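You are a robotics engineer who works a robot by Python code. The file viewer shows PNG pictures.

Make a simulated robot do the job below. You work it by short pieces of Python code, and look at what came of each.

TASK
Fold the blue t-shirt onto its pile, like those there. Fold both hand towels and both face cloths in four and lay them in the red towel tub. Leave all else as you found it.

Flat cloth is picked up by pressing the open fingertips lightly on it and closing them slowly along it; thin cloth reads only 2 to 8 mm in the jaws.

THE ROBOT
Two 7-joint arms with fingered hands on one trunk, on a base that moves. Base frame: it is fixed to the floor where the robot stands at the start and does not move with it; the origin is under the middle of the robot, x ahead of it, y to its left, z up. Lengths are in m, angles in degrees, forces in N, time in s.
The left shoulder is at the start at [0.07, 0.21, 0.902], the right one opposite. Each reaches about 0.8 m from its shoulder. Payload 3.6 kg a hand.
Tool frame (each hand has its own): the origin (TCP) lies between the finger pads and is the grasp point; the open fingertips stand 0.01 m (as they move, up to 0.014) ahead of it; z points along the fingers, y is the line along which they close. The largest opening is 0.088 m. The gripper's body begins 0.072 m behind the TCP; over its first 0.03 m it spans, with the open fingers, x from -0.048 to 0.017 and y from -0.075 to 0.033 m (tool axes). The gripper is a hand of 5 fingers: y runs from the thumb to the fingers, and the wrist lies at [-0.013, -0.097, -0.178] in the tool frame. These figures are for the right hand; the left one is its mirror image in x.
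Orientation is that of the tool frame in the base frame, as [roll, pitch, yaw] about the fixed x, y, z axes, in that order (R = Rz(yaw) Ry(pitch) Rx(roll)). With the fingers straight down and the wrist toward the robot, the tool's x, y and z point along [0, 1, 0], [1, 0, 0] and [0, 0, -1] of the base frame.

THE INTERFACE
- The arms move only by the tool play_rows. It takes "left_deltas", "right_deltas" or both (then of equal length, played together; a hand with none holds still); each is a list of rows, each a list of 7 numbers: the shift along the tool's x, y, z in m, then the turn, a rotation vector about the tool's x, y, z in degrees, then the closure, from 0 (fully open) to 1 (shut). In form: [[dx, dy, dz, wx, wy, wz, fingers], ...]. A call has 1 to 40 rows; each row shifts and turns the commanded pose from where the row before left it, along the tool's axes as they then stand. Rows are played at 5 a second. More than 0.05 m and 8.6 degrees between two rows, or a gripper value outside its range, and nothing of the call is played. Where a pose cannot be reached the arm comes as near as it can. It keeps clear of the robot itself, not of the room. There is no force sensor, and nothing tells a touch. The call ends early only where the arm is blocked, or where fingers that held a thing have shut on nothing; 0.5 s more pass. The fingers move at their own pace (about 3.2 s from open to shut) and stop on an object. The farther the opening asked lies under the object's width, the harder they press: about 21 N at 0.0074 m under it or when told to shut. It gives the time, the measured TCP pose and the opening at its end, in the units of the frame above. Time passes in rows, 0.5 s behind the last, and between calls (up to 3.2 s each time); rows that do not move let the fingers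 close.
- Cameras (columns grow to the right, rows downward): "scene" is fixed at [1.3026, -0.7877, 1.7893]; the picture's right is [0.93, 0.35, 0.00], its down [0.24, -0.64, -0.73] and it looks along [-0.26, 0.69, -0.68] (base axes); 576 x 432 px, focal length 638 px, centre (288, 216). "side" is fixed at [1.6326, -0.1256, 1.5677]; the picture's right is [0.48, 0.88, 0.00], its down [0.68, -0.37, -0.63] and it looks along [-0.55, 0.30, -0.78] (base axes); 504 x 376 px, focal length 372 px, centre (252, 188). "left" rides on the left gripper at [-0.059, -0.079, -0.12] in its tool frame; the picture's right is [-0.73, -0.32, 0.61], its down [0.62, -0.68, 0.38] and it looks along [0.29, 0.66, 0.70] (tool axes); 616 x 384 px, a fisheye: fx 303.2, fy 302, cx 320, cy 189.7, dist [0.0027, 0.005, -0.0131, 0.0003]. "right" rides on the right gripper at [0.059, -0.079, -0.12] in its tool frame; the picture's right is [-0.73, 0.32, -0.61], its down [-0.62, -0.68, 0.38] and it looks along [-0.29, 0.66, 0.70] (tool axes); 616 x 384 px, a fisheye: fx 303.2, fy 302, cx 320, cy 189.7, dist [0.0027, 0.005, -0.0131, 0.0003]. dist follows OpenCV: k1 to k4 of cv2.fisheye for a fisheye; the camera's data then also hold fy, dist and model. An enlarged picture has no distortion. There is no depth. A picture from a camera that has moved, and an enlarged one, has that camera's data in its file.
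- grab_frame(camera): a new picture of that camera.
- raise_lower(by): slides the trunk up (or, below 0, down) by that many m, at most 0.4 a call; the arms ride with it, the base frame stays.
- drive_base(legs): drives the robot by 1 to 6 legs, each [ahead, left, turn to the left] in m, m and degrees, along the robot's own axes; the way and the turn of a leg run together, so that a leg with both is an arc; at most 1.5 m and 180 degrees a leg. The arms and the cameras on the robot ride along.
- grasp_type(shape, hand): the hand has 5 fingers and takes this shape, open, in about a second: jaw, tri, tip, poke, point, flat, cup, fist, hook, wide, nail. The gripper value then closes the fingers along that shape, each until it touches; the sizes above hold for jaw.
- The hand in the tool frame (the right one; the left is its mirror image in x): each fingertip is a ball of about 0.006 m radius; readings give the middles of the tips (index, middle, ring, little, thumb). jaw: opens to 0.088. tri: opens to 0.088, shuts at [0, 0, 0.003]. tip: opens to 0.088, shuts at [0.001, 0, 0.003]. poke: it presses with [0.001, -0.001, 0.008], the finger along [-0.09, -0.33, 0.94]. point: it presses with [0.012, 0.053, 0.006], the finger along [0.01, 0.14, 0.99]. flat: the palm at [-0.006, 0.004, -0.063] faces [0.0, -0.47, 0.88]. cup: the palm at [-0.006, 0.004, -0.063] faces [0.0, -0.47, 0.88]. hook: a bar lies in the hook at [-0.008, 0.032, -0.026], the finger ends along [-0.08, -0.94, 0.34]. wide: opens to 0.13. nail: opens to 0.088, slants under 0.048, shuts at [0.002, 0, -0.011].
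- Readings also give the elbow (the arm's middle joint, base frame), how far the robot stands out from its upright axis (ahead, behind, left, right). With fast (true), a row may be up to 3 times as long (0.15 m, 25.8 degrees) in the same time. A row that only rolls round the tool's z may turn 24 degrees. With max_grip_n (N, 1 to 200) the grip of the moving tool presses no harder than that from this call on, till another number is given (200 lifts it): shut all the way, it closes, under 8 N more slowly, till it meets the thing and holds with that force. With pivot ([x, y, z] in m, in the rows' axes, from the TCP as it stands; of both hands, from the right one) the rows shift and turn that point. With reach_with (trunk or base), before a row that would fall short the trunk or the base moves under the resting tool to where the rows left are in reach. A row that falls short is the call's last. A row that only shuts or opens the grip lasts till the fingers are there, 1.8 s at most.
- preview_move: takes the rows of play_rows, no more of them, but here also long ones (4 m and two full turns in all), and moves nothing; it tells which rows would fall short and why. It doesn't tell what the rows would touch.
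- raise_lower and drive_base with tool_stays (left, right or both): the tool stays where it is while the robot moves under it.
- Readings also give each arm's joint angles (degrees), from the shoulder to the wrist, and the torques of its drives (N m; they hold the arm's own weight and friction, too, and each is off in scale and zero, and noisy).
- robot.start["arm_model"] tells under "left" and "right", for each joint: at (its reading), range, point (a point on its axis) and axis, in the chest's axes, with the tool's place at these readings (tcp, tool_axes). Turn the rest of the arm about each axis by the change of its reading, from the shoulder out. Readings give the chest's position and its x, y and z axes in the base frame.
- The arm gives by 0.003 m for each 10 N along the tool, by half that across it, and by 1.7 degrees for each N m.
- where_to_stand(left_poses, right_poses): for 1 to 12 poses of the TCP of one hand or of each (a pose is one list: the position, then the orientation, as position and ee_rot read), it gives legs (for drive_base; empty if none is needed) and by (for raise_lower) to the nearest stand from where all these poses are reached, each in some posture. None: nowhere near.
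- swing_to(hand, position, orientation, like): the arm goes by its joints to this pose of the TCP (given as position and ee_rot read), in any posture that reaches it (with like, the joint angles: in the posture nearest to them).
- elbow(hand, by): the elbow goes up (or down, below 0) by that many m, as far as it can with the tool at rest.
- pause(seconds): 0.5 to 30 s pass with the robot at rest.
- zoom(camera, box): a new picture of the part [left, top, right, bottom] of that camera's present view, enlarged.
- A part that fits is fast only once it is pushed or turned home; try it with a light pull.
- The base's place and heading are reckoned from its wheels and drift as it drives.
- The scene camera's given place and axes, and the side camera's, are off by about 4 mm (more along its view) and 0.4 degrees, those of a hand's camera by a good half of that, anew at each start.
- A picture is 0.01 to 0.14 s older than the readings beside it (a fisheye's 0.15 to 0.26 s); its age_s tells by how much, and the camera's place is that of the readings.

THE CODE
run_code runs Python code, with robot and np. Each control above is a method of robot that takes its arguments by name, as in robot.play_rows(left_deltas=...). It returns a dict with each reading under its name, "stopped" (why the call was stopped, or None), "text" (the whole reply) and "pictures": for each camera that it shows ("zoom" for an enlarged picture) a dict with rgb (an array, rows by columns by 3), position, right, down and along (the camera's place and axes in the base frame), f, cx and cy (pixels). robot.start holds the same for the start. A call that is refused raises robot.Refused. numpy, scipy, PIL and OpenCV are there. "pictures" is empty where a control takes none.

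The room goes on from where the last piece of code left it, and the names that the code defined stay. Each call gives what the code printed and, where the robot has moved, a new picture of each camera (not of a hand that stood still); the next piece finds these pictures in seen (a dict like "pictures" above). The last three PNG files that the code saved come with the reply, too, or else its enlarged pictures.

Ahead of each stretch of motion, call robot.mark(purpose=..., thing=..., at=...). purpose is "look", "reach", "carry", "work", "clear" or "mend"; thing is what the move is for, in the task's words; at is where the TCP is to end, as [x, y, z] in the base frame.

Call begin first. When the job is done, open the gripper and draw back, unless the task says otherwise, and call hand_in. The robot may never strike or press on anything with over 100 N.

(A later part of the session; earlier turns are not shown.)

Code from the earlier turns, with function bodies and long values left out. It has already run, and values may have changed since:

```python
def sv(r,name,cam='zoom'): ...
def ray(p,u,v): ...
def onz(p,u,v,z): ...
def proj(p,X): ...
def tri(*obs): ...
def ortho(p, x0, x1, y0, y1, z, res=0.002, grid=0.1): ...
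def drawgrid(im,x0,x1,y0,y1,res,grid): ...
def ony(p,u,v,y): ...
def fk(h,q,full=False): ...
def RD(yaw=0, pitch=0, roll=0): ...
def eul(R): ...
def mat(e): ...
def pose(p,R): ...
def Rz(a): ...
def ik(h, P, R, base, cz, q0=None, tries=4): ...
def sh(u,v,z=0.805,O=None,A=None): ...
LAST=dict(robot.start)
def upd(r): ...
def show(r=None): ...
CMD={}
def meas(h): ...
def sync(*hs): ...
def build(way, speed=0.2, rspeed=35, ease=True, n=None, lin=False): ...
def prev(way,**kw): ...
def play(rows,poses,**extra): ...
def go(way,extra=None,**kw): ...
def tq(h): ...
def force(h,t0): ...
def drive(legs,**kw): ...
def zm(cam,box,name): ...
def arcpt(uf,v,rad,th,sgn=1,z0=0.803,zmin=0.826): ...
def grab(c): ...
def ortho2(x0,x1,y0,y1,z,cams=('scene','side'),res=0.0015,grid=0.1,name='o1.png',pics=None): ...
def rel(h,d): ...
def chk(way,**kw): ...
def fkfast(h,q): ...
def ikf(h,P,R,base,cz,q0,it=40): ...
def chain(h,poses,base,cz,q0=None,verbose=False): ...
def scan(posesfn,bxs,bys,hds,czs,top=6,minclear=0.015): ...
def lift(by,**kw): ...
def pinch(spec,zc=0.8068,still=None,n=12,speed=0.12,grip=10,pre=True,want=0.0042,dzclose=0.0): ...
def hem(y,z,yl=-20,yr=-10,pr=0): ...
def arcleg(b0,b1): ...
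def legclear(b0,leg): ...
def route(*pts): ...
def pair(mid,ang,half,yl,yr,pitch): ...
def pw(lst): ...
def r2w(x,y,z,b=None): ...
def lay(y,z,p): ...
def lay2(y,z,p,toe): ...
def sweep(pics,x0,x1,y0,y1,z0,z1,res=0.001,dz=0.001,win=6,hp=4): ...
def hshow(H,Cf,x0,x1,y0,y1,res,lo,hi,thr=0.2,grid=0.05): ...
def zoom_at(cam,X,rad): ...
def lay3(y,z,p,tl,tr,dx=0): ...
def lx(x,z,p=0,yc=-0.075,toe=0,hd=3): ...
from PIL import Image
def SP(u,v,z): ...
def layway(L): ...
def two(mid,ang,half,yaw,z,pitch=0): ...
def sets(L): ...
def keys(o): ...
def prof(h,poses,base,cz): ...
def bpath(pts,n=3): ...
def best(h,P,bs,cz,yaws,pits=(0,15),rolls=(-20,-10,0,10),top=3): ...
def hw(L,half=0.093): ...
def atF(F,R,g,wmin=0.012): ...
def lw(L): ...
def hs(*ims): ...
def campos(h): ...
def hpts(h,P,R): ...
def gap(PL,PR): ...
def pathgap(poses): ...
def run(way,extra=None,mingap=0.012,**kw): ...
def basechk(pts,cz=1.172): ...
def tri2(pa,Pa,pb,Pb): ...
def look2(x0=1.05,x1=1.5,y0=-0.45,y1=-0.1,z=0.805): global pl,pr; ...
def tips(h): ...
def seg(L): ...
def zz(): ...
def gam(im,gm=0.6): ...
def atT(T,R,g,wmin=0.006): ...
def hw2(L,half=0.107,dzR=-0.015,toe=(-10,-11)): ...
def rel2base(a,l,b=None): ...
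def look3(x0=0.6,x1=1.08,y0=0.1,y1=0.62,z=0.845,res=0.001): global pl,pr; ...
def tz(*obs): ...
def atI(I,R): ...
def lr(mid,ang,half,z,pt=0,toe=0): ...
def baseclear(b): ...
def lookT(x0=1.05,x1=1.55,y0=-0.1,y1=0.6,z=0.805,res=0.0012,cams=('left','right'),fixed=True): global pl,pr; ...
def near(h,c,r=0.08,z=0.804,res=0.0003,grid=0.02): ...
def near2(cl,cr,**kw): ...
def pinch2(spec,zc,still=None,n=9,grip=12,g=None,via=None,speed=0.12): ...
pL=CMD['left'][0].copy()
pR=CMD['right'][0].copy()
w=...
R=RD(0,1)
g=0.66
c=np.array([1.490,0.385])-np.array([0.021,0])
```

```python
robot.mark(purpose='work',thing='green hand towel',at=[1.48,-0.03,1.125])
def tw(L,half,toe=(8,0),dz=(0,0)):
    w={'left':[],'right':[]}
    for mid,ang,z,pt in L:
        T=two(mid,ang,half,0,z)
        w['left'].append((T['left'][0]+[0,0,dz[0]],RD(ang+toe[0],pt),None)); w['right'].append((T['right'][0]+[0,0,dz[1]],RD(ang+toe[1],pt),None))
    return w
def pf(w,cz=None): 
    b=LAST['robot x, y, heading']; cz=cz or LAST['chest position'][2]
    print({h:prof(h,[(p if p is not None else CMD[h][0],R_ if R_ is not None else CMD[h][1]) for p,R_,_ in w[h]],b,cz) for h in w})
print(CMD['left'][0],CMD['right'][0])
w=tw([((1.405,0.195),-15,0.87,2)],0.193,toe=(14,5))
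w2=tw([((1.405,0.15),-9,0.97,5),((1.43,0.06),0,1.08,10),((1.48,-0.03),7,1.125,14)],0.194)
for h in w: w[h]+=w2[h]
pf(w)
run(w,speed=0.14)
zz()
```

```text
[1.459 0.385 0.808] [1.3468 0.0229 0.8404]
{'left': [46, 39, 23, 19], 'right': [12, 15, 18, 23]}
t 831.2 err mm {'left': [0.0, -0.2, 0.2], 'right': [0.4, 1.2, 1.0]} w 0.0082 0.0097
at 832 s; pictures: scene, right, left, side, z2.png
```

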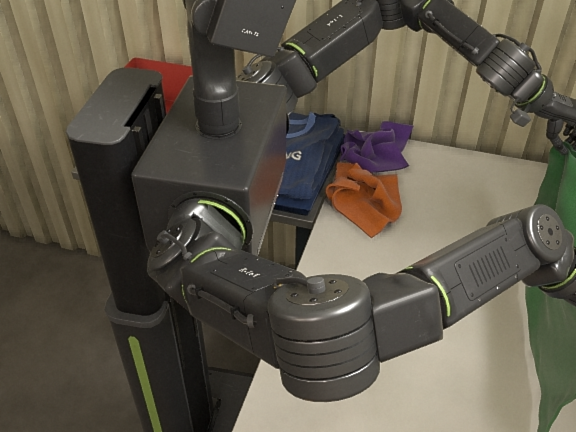

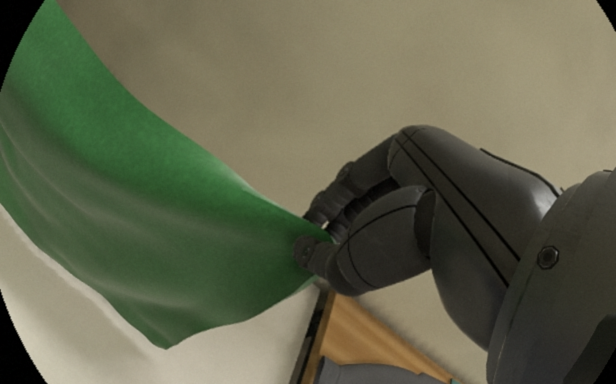

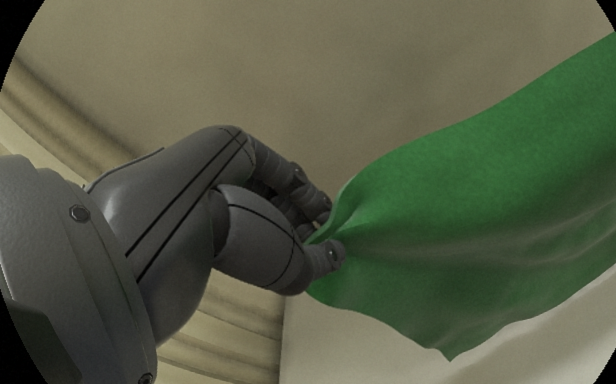

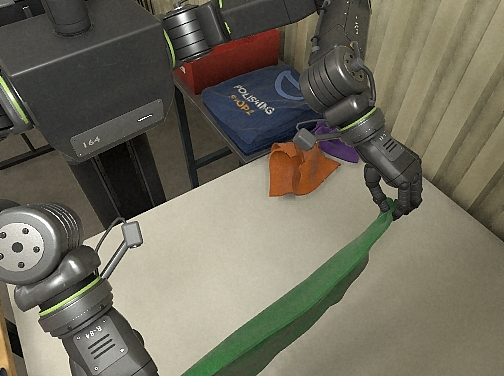

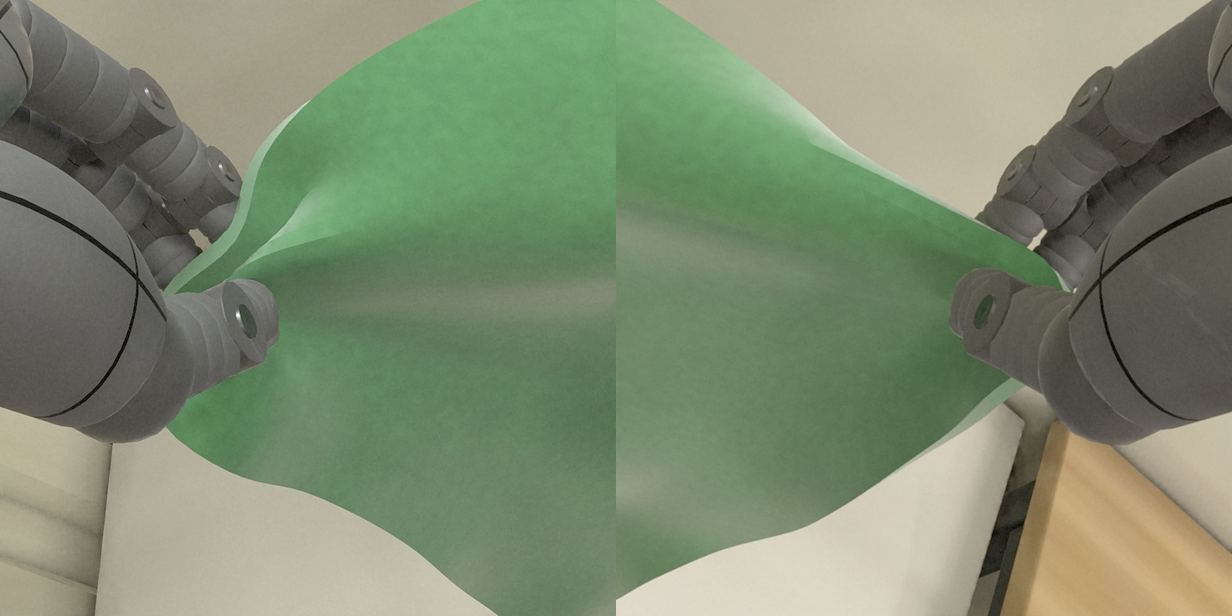

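```python
pl=grab('left'); pr=grab('right')
for z in (0.84,0.86,0.88): print(z,np.round(onz(pl,450,360,z),3),np.round(onz(pr,166,348,z),3))
print(CMD['left'][0],CMD['right'][0])
ang=7; e=np.array([np.cos(np.radians(ang)),np.sin(np.radians(ang))]); m0=np.array([1.48,-0.03])
w=tw([(m0+0.03*e,ang,1.075,12),(m0-0.02*e,ang,1.02,5),(m0-0.11*e,ang,0.93,-5),(m0-0.19*e,ang,0.875,-12)],0.194)
pf(w); print(chk(w)[0])
```

```text
0.84 [1.444 0.208 0.84 ] [ 1.502 -0.236  0.84 ]
0.86 [1.44  0.201 0.86 ] [ 1.496 -0.233  0.86 ]
0.88 [1.436 0.195 0.88 ] [ 1.49  -0.229  0.88 ]
[1.4564 0.1626 1.125 ] [ 1.5036 -0.2226  1.125 ]
{'left': [22, 20, 17, 14], 'right': [26, 24, 20, 14]}
True
at 833 s; pictures: scene, side
```

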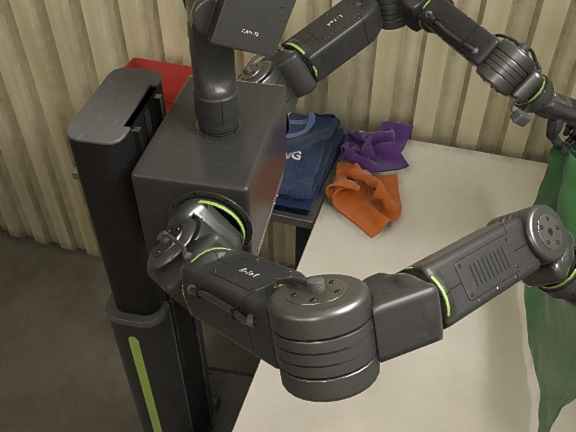

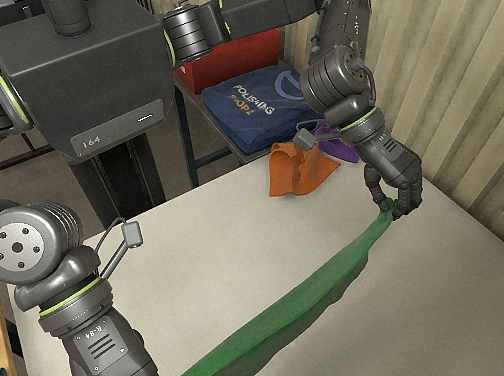

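```python
robot.mark(purpose='work',thing='green hand towel',at=[1.30,-0.052,0.885])
w=tw([(m0+0.035*e,ang,1.085,13),(m0+0.005*e,ang,1.05,8),(m0-0.085*e,ang,0.97,-2),(m0-0.185*e,ang,0.885,-12)],0.194)
run(w,speed=0.13)
lookT(1.2,1.6,-0.35,0.3,res=0.0011)
```

```text
t 836.3 err mm {'left': [-0.0, 0.5, 0.1], 'right': [-0.2, 0.3, 1.5]} w 0.0082 0.0094
at 837 s; pictures: scene, right, left, side, o2.png, o1.png
```

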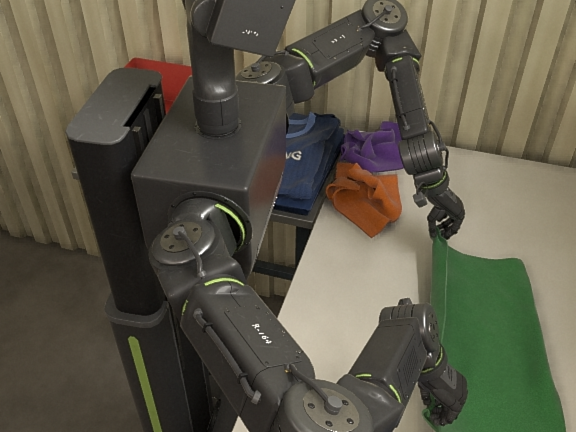

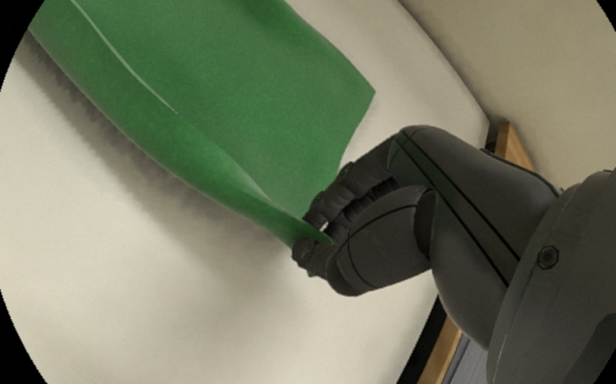

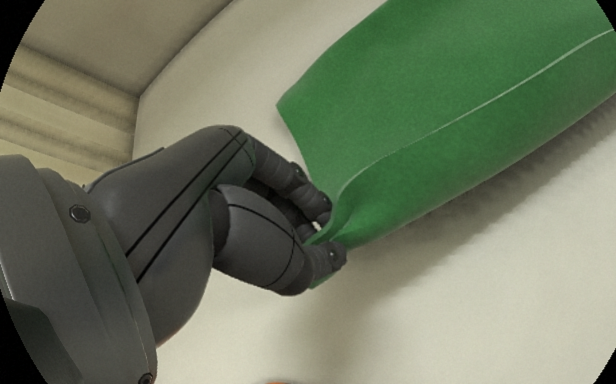

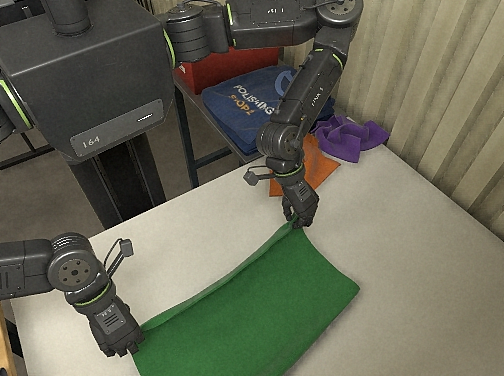

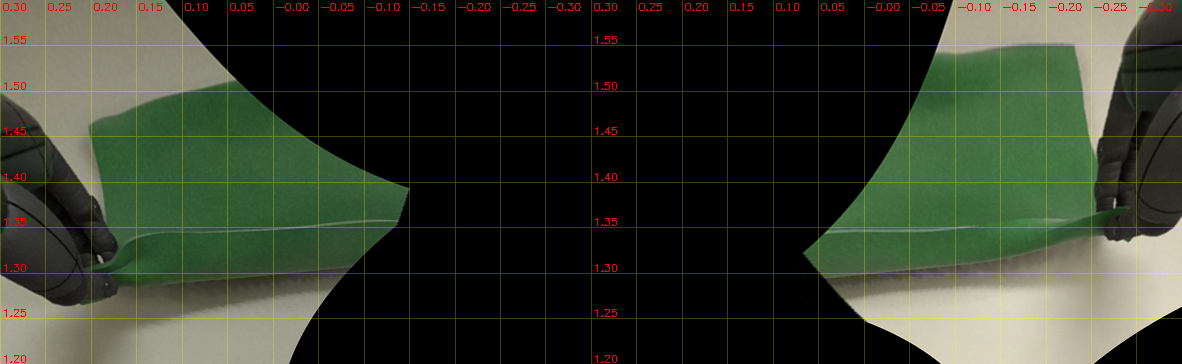

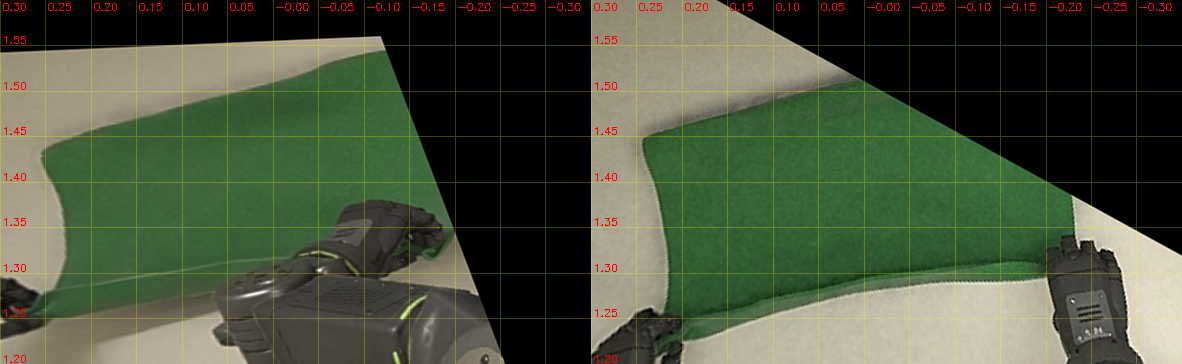

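```python
zm('side',[270,250,390,376],'z1.png'); zm('scene',[470,230,576,330],'z2.png');
```

```text
at 837 s; pictures: z1.png, z2.png
```

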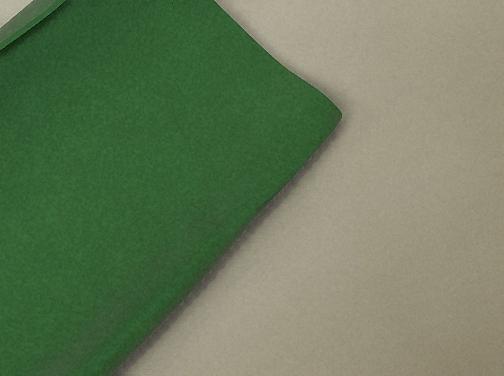

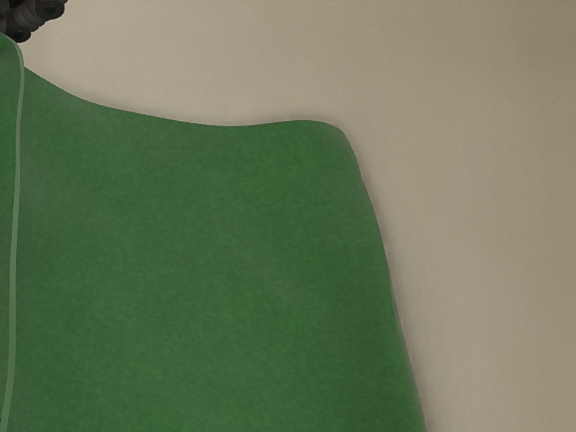

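```python
w=tw([(m0-0.215*e,ang,0.91,-16),(m0-0.225*e,ang,0.965,-16)],0.195)
pf(w)
run(w,speed=0.1)
lookT(1.2,1.6,-0.35,0.3,res=0.0011)
zm('side',[200,220,390,376],'z1.png');
```

```text
{'left': [9, 5], 'right': [10, 6]}
t 838.5 err mm {'left': [-0.1, -0.0, 0.2], 'right': [0.4, -0.1, 1.2]} w 0.0062 0.0094
at 839 s; pictures: scene, right, left, side, o2.png, o1.png, z1.png
```

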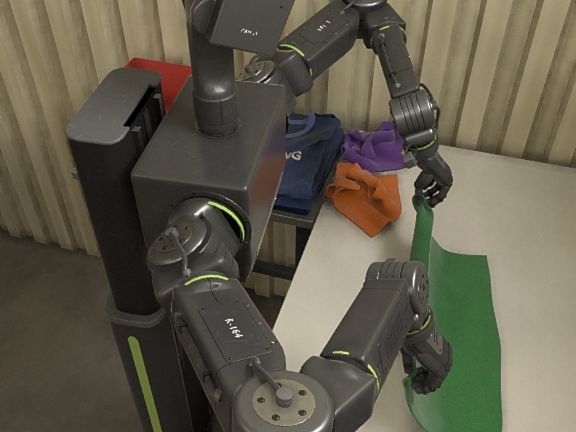

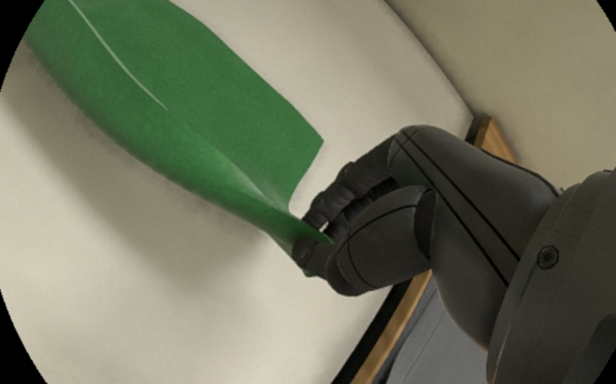

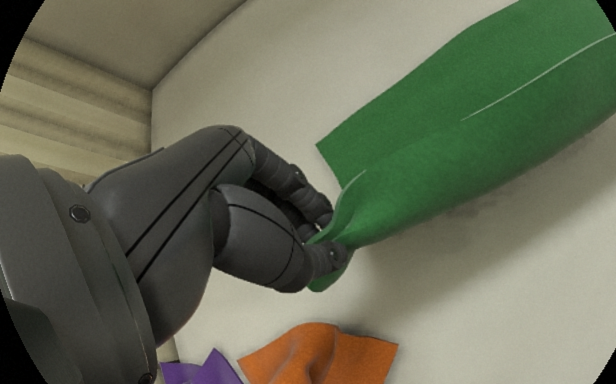

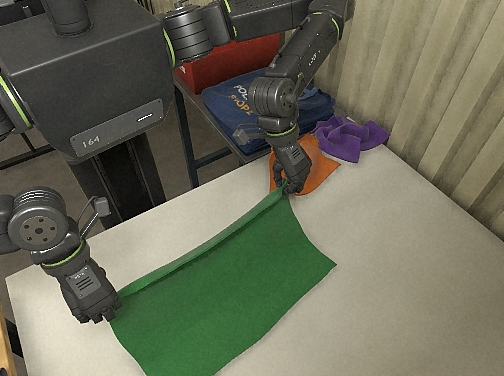

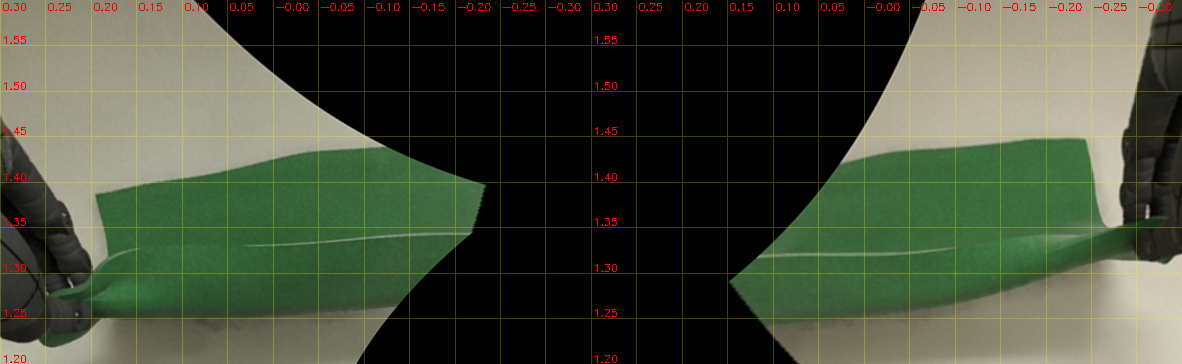

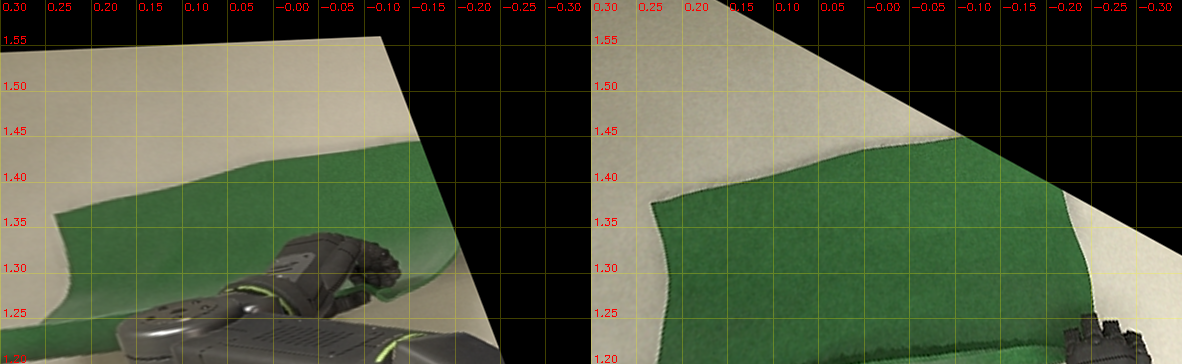

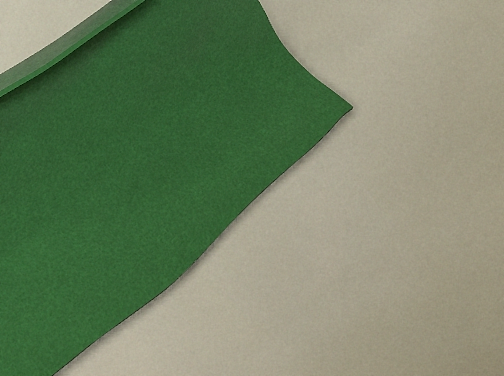

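```python
robot.mark(purpose='work',thing='green hand towel',at=[1.382,-0.028,0.828])
w=tw([((1.32,-0.04),7.5,0.935,-16),((1.368,-0.03),8,0.872,-16),((1.38,-0.028),8,0.828,-16)],0.195)
pf(w)
run(w,speed=0.11)
lookT(1.2,1.6,-0.35,0.3,z=0.808,res=0.0011)
zz()
```

```text
{'left': [15, 20, 23], 'right': [18, 23, 26]}
t 841.7 err mm {'left': [-0.5, 0.3, 0.1], 'right': [0.3, -0.7, 1.0]} w 0.0055 0.0082
at 842 s; pictures: scene, right, left, side, o2.png, o1.png, z2.png
```

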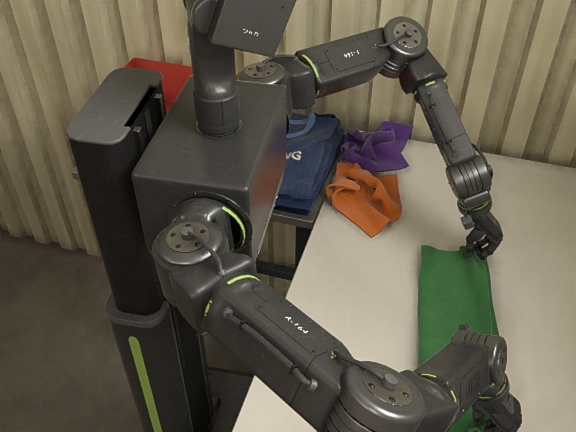

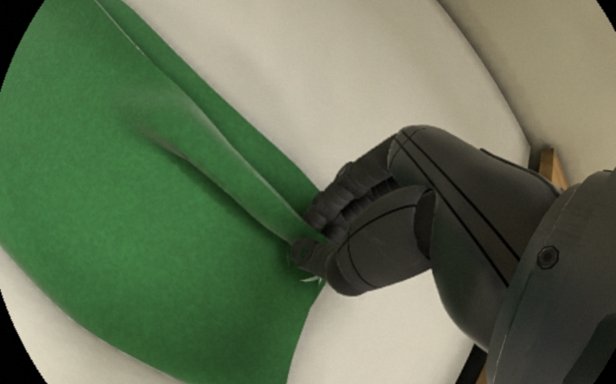

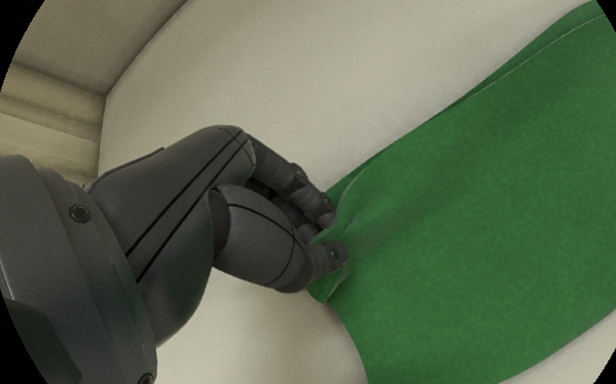

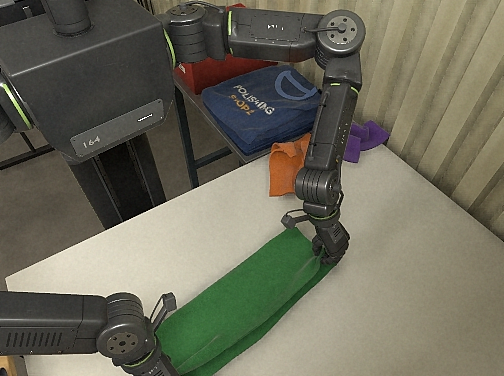

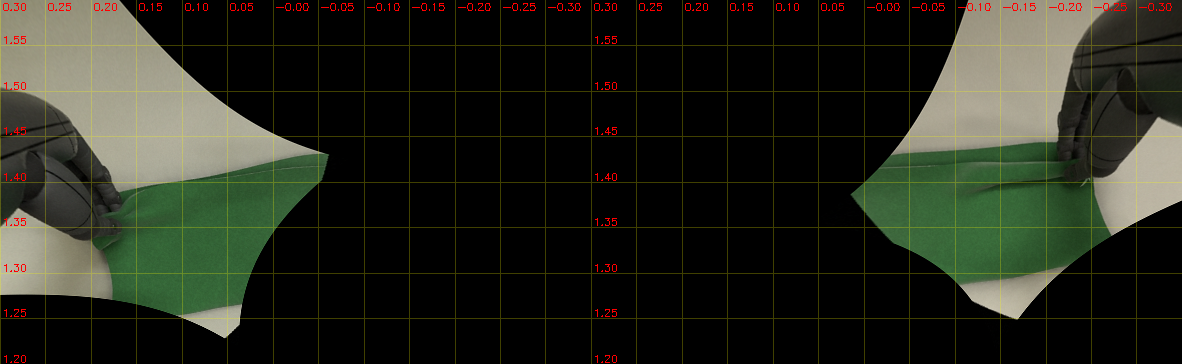

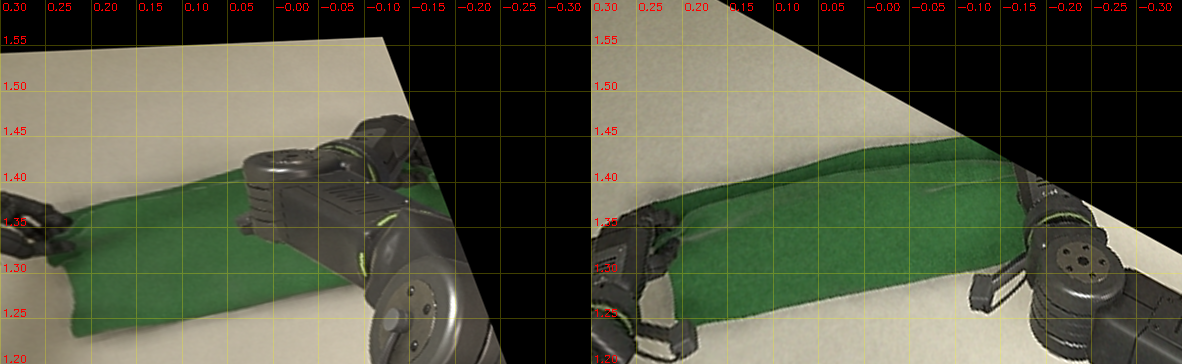

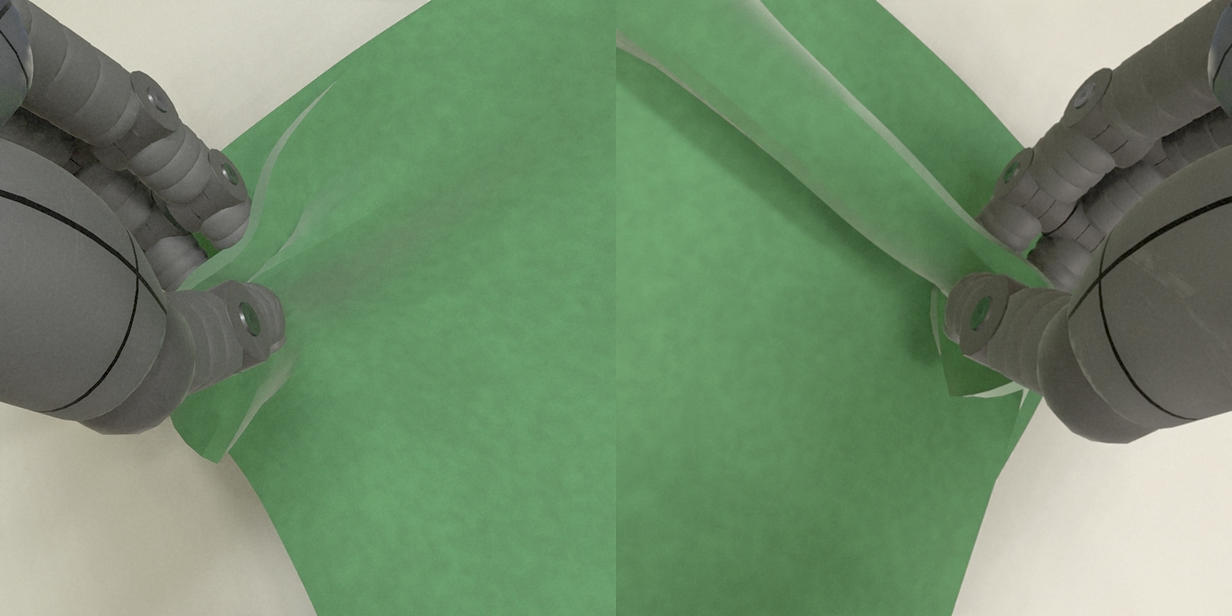

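```python
e8=np.array([np.cos(np.radians(8)),np.sin(np.radians(8)),0])
pL=CMD['left'][0]+0.014*e8+[0,0.002,0.002]; pR=CMD['right'][0]+0.023*e8+[0,-0.002,0.002]
run({'left':[(pL,RD(16,-8),None)],'right':[(pR,RD(8,-8),None)]},n=4)
robot.mark(purpose='clear',thing='green hand towel',at=[1.41,-0.025,0.9])
g=0.55
TL=pL-0.007*e8+[0,0,-0.003]; TR=pR-0.007*e8+[0,0,-0.003]
RL=RD(16,10); RR=RD(8,10)
w={'left':[(atT(TL,RL,g),RL,g),(atT(TL+0.015*e8+[0,0,0.015],RL,g),RL,None),(atT(TL+0.01*e8+[0,0,0.08],RL,g),RL,None)],
   'right':[(atT(TR,RR,g),RR,g),(atT(TR+0.015*e8+[0,0,0.015],RR,g),RR,None),(atT(TR+0.01*e8+[0,0,0.08],RR,g),RR,None)]}
run(w,speed=0.12)
lookT(1.2,1.6,-0.35,0.3,z=0.808,res=0.0011)
```

```text
t 842.9 err mm {'left': [0.1, 0.1, 0.4], 'right': [-0.4, 0.2, 0.9]} w 0.0055 0.0082
t 846.3 err mm {'left': [-0.6, 0.3, 0.1], 'right': [0.2, 0.2, 0.7]} w 0.0367 0.039
at 846 s; pictures: scene, right, left, side, o2.png, o1.png
```

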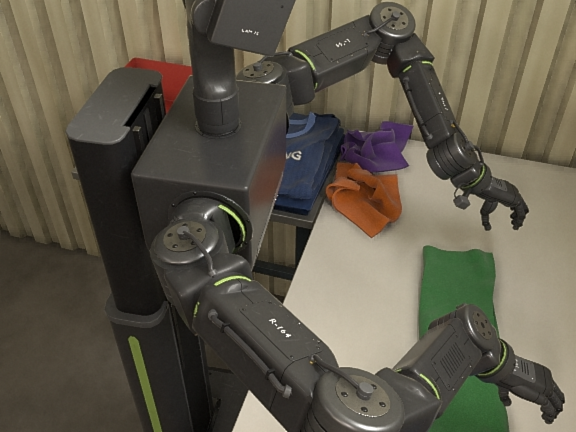

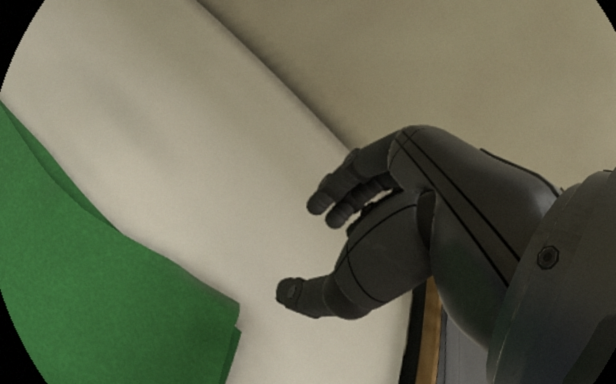

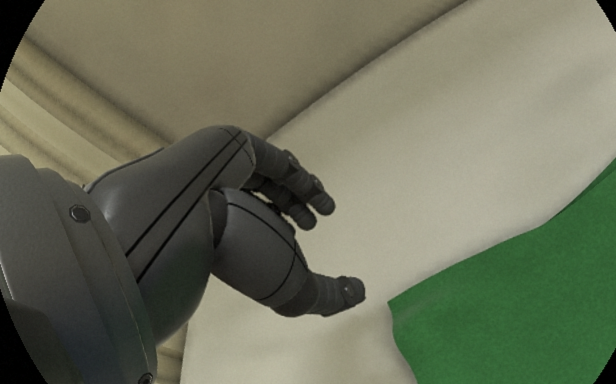

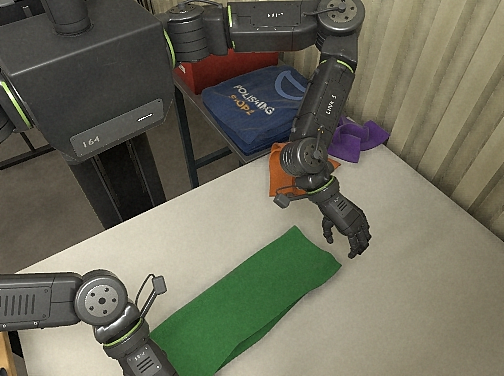

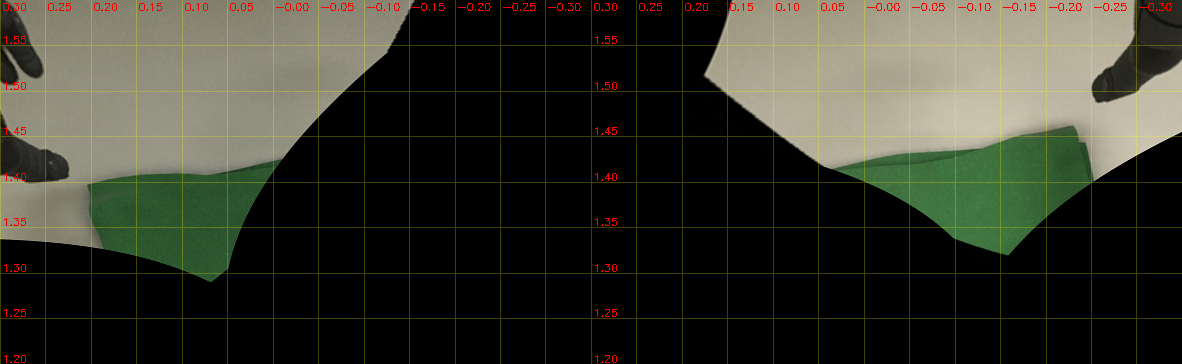

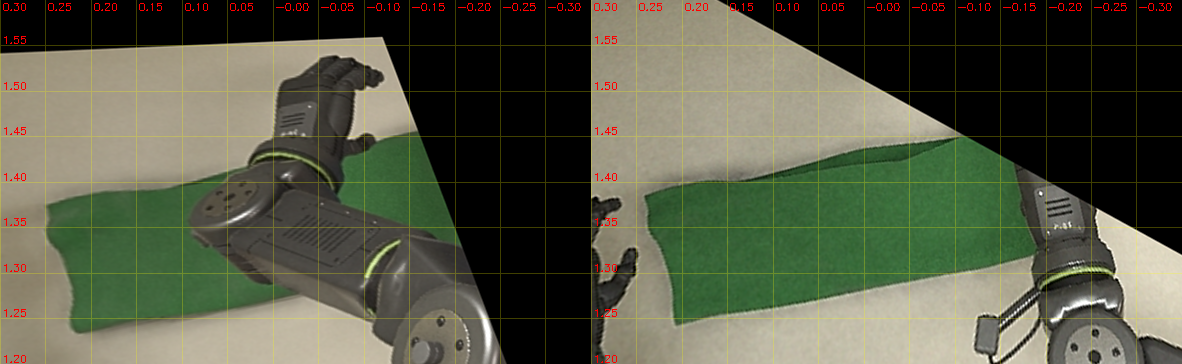

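```python
robot.mark(purpose='reach',thing='green hand towel',at=[1.345,-0.034,0.815])
c=np.array([1.346,-0.034])
w={'left':[((1.39,0.10,0.92),RD(-25,4),0.3),(np.r_[c+[0,0.01],0.89],RD(-82,0),0.05)],'right':[((1.42,-0.32,0.96),RD(4,4),None),((1.38,-0.38,1.0),RD(0,0),None)]}
pf(w)
run(w,speed=0.2,rspeed=41)
lookT(1.2,1.55,-0.3,0.25,z=0.808,res=0.0009,cams=('left','right'))
```

```text
{'left': [32, 38], 'right': [22, 14]}
t 850.7 err mm {'left': [0.1, 0.6, -1.0], 'right': [0.8, -0.8, 1.5]} w 0.0831 0.039
at 851 s; pictures: scene, right, left, side, o2.png, o1.png
```

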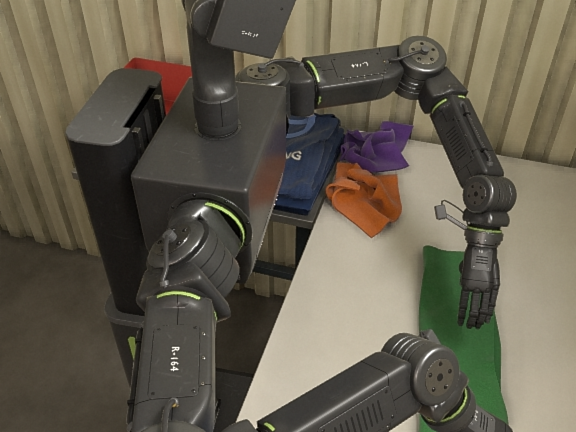

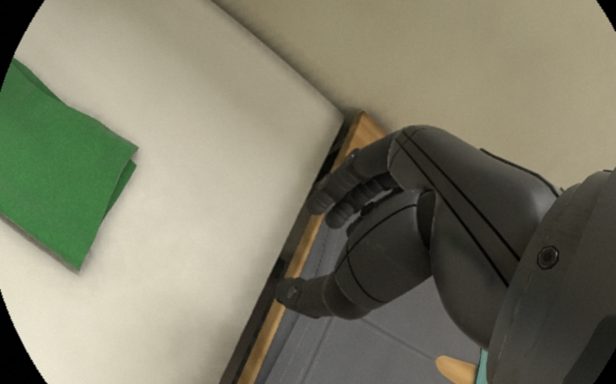

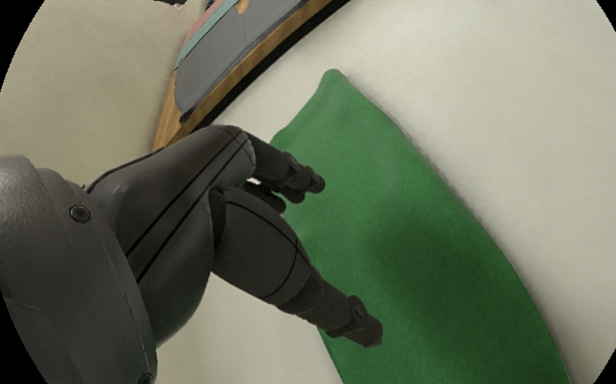

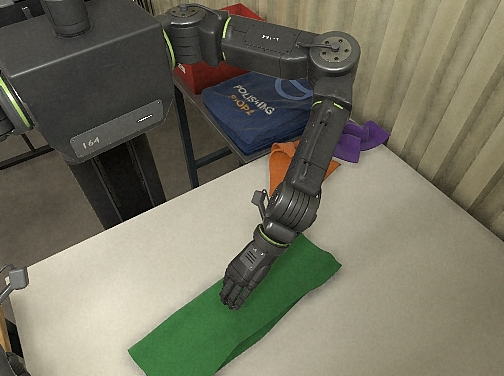

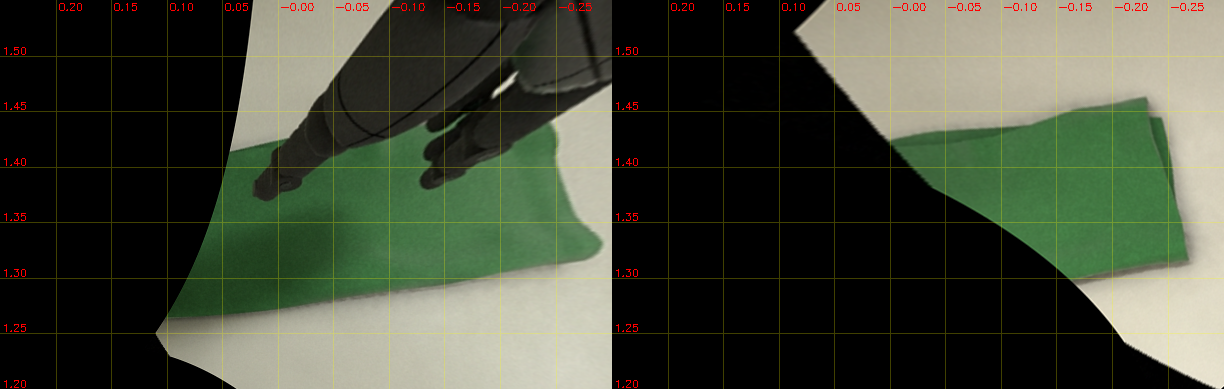

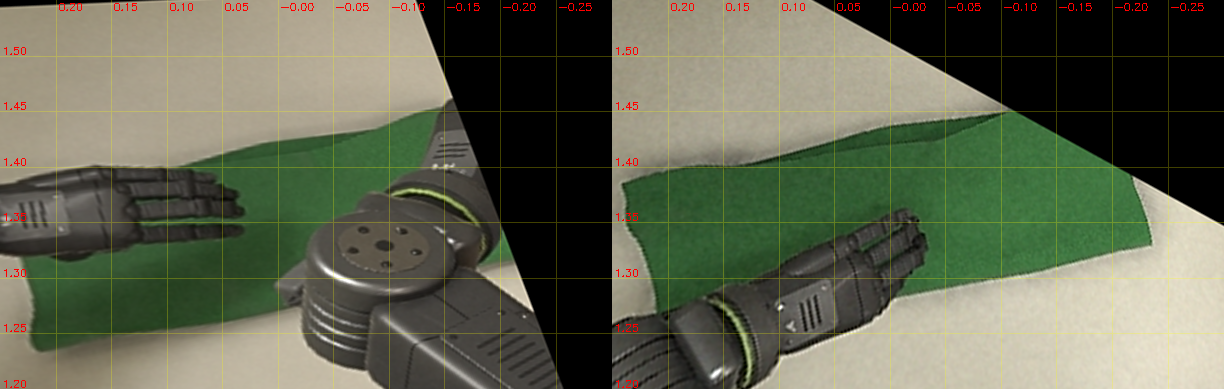

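```python
pinch2({'left':((1.350,-0.033),RD(-82,0))},0.8095,n=16,grip=14,g=0.05)
zl=zm('left',[200,100,480,384],'z1.png'); zm('side',[180,250,300,340],'z3.png');
```

```text
t 852.2 err mm {'left': [0.2, 0.6, -0.4]} w 0.0831 0.039
t 853.3 err mm {'left': [0.0, 0.3, 3.9]} w 0.0807 0.039
press {'left': array([0. , 0. , 9.6])}
t 858.1 err mm {'left': [0.4, -1.3, 4.4]} w 0.0175 0.039
closed {'left': array([ 0.8, -3.4,  9. ])}
left [1.3504, -0.0343, 0.8139] [[-0.0051, 0.0145, 0.0033], [0.0098, 0.0151, 0.0034], [0.0228, 0.0128, 0.0012], [0.0359, 0.0124, -0.0096], [-0.0018, -0.01, 0.0011]]
at 858 s; pictures: scene, left, side, z1.png, z3.png
```

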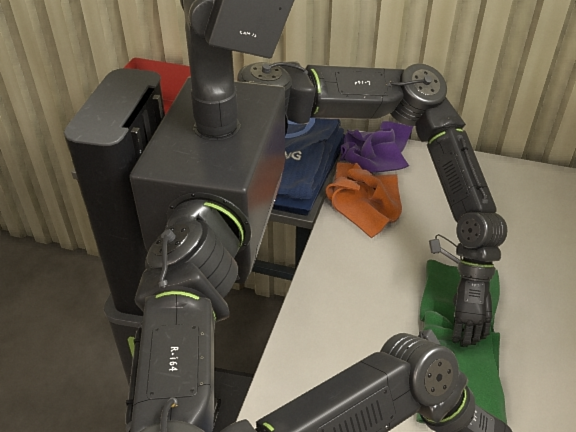

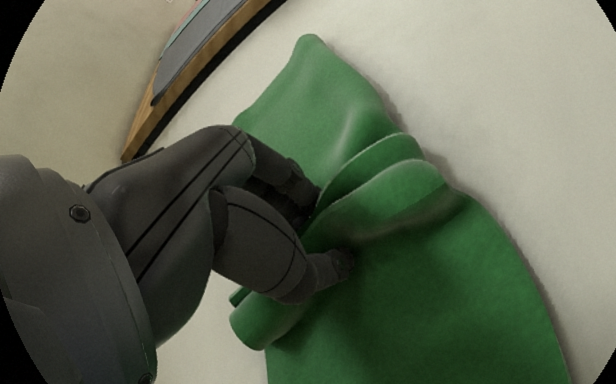

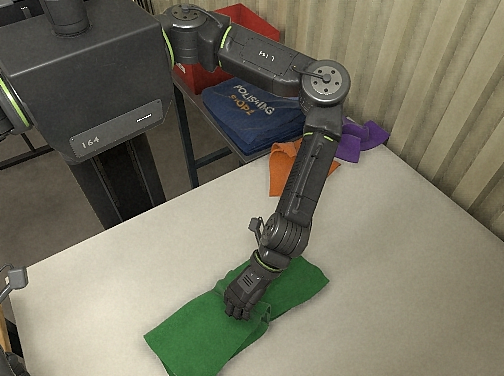

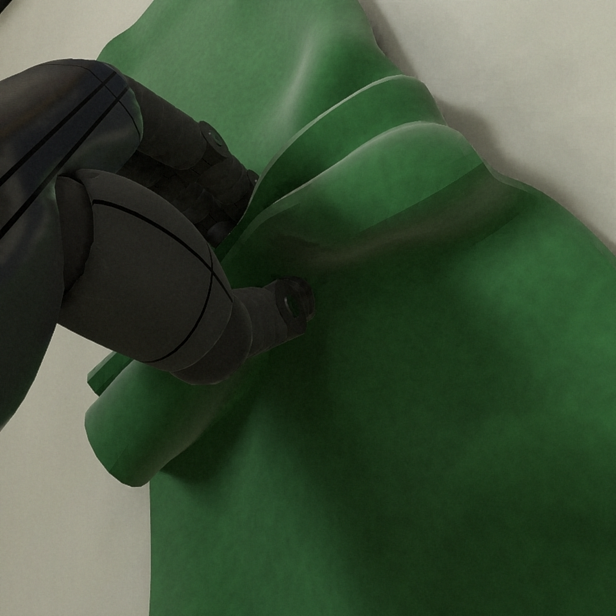

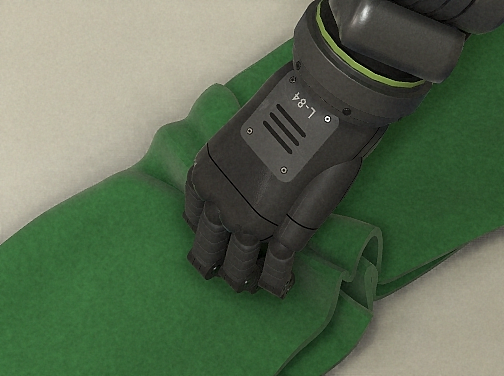

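```python
robot.mark(purpose='carry',thing='green hand towel',at=[1.36,0.02,1.15])
w={'left':[((1.350,-0.033,0.90),RD(-82,0),None),((1.352,-0.03,1.03),RD(-75,0),None)]}
pf(w)
run(w,speed=0.13)
zl=zm('left',[200,100,480,384],'z1.png'); zm('side',[150,200,330,376],'z3.png');zm('scene',[400,170,576,400],'z4.png');
```

```text
{'left': [37, 31]}
t 860.8 err mm {'left': [0.0, 0.1, -0.6]} w 0.0133 0.039
at 862 s; pictures: scene, left, side, z1.png, z3.png, z4.png
```

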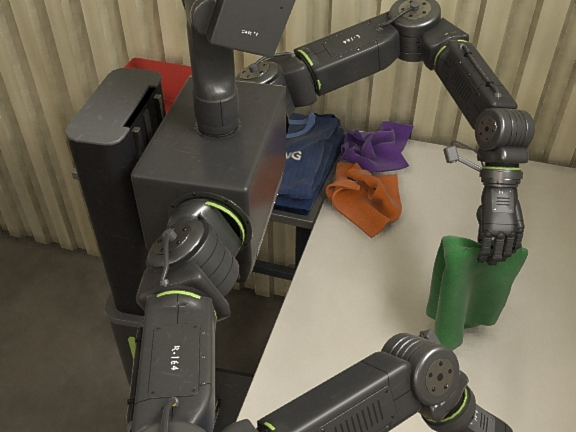

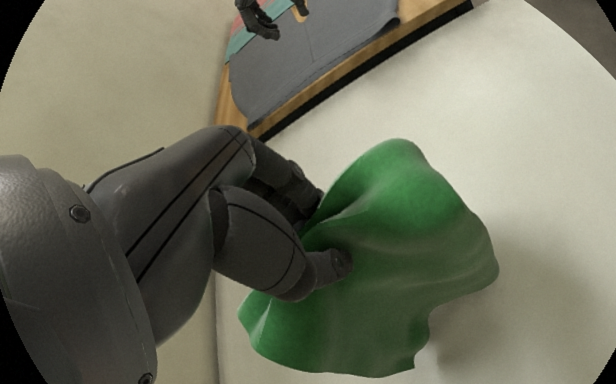

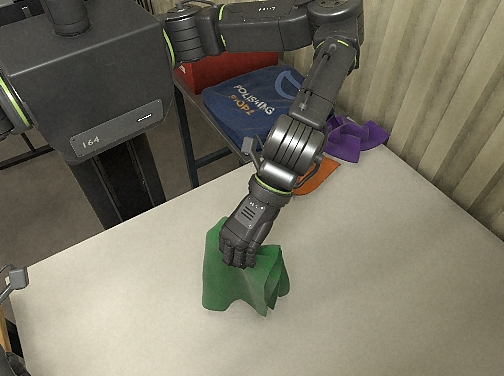

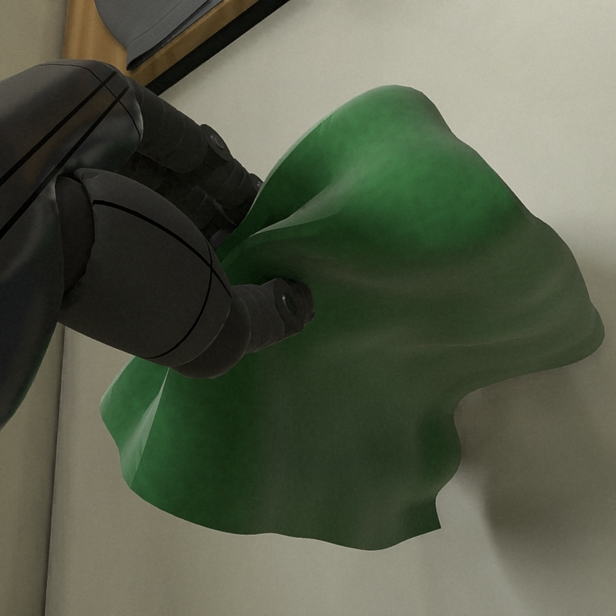

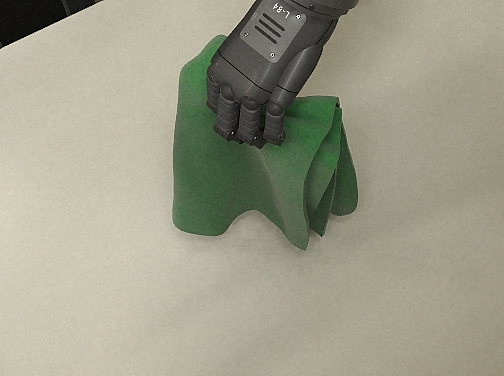

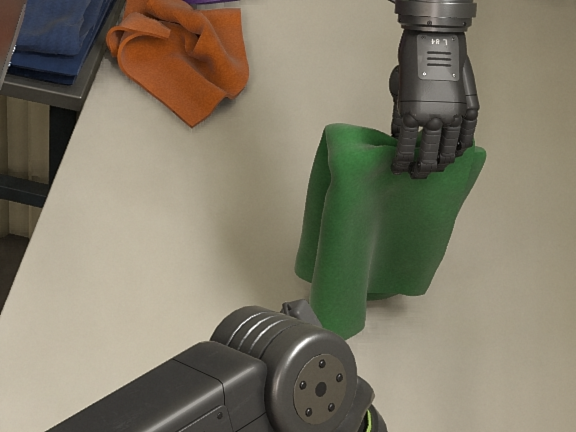

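```python
robot.mark(purpose='carry',thing='green hand towel',at=[0.52,0.13,1.10])
Bt=[0.69,-0.26,94]
def relp(P,B):
    d=Rz(B[2])[:2,:2].T@(np.array(P[:2])-B[:2]); return d
L=[((0.52,0.11,1.10),RD(94,0)),((0.52,0.11,1.04),RD(94,-5)),((0.51,0.24,1.0),RD(94,-5)),((0.505,0.36,0.86),RD(94,0)),((0.50,0.42,0.835),RD(94,0)),((0.50,0.46,0.84),RD(94,15))]
print(prof('left',L,Bt,1.172))
a,l=relp((0.52,0.115),np.array(Bt)); print(a,l)
m=rel2base(a,l)
w={'left':[((1.33,0.02,1.08),RD(-40,0),None),(np.r_[m,1.11],RD(6.7,-3),None)]}
pf(w); print(chk(w)[0])
route([0.74,-0.17,14],Bt)
print(CMD['right'][0],relp(CMD['right'][0],np.array(LAST['robot x, y, heading'])))
```

```text
[1, 1, 20, 32, 37, 34]
0.3859451193839354 0.14342721089012306
{'left': [24, 5]}
True
leg [-0.147 -0.03   7.3  ] clear 0.035
leg [-0.111 -0.014 80.   ] clear 0.067
[ 1.38 -0.38  1.  ] [ 0.4666 -0.3224]
at 862 s; pictures: scene, side
```

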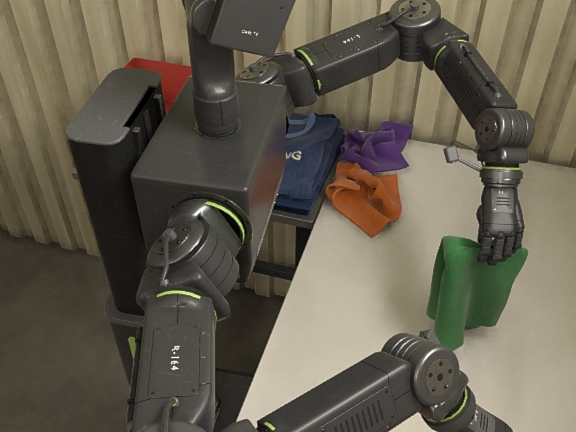

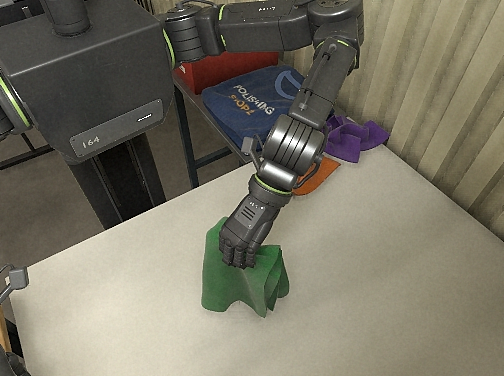

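```python
Bt=[0.69,-0.28,94]
L=[((0.52,0.12,1.13),RD(94,0)),((0.52,0.115,1.04),RD(94,-8)),((0.51,0.24,1.0),RD(94,-5)),((0.505,0.36,0.86),RD(94,0)),((0.50,0.42,0.835),RD(94,0)),((0.50,0.46,0.84),RD(94,15))]
print(prof('left',L,Bt,1.172))
a,l=relp((0.52,0.12),np.array(Bt)); m=rel2base(a,l)
w={'left':[((1.335,0.02,1.09),RD(-40,0),None),(np.r_[m,1.135],RD(6.7,0),None)]}
run(w,speed=0.15,rspeed=36)
drive(route([0.74,-0.17,14],Bt))
show()
def lookTub(z=0.923):
    global pl,pr
    pl=grab('left'); pr=grab('right')
    Image.fromarray(np.hstack([ortho(p,0.28,0.75,0.08,0.62,z,res=0.001,grid=0.05) for p in (pl,pr)])).save('o2.png')
    ortho2(0.28,0.75,0.08,0.62,z,res=0.001,grid=0.05)
lookTub()
```

```text
[10, 8, 21, 33, 27, 23]
t 866.1 err mm {'left': [-0.2, 0.6, -0.6]} w 0.0094 0.039
leg [-0.147 -0.03   7.3  ] clear 0.035
leg [-0.129 -0.026 80.   ] clear 0.067
drive -> [0.6929, -0.2827, 94.4] t 871.4 stopped None w 0.0086 0.039
left [0.5127, 0.1155, 1.1349] [179.8, 0.1, -175.9] w 0.0086 q [147.8, 49.3, -120.4, 134.2, 89.7, -70.1, 81.2] elb [0.249, -0.12, 1.349]
right [0.9723, 0.2068, 1.0017] [-179.9, 0.3, 177.7] w 0.039 q [118.3, 80.0, -118.6, 127.1, -118.4, 65.8, -119.7] elb [1.185, -0.101, 1.196]
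base [0.6929, -0.2827, 94.4] chest [0.6901, -0.2832, 1.1708] t 871.4 stopped None
at 872 s; pictures: scene, right, left, side, o2.png, o1.png
```

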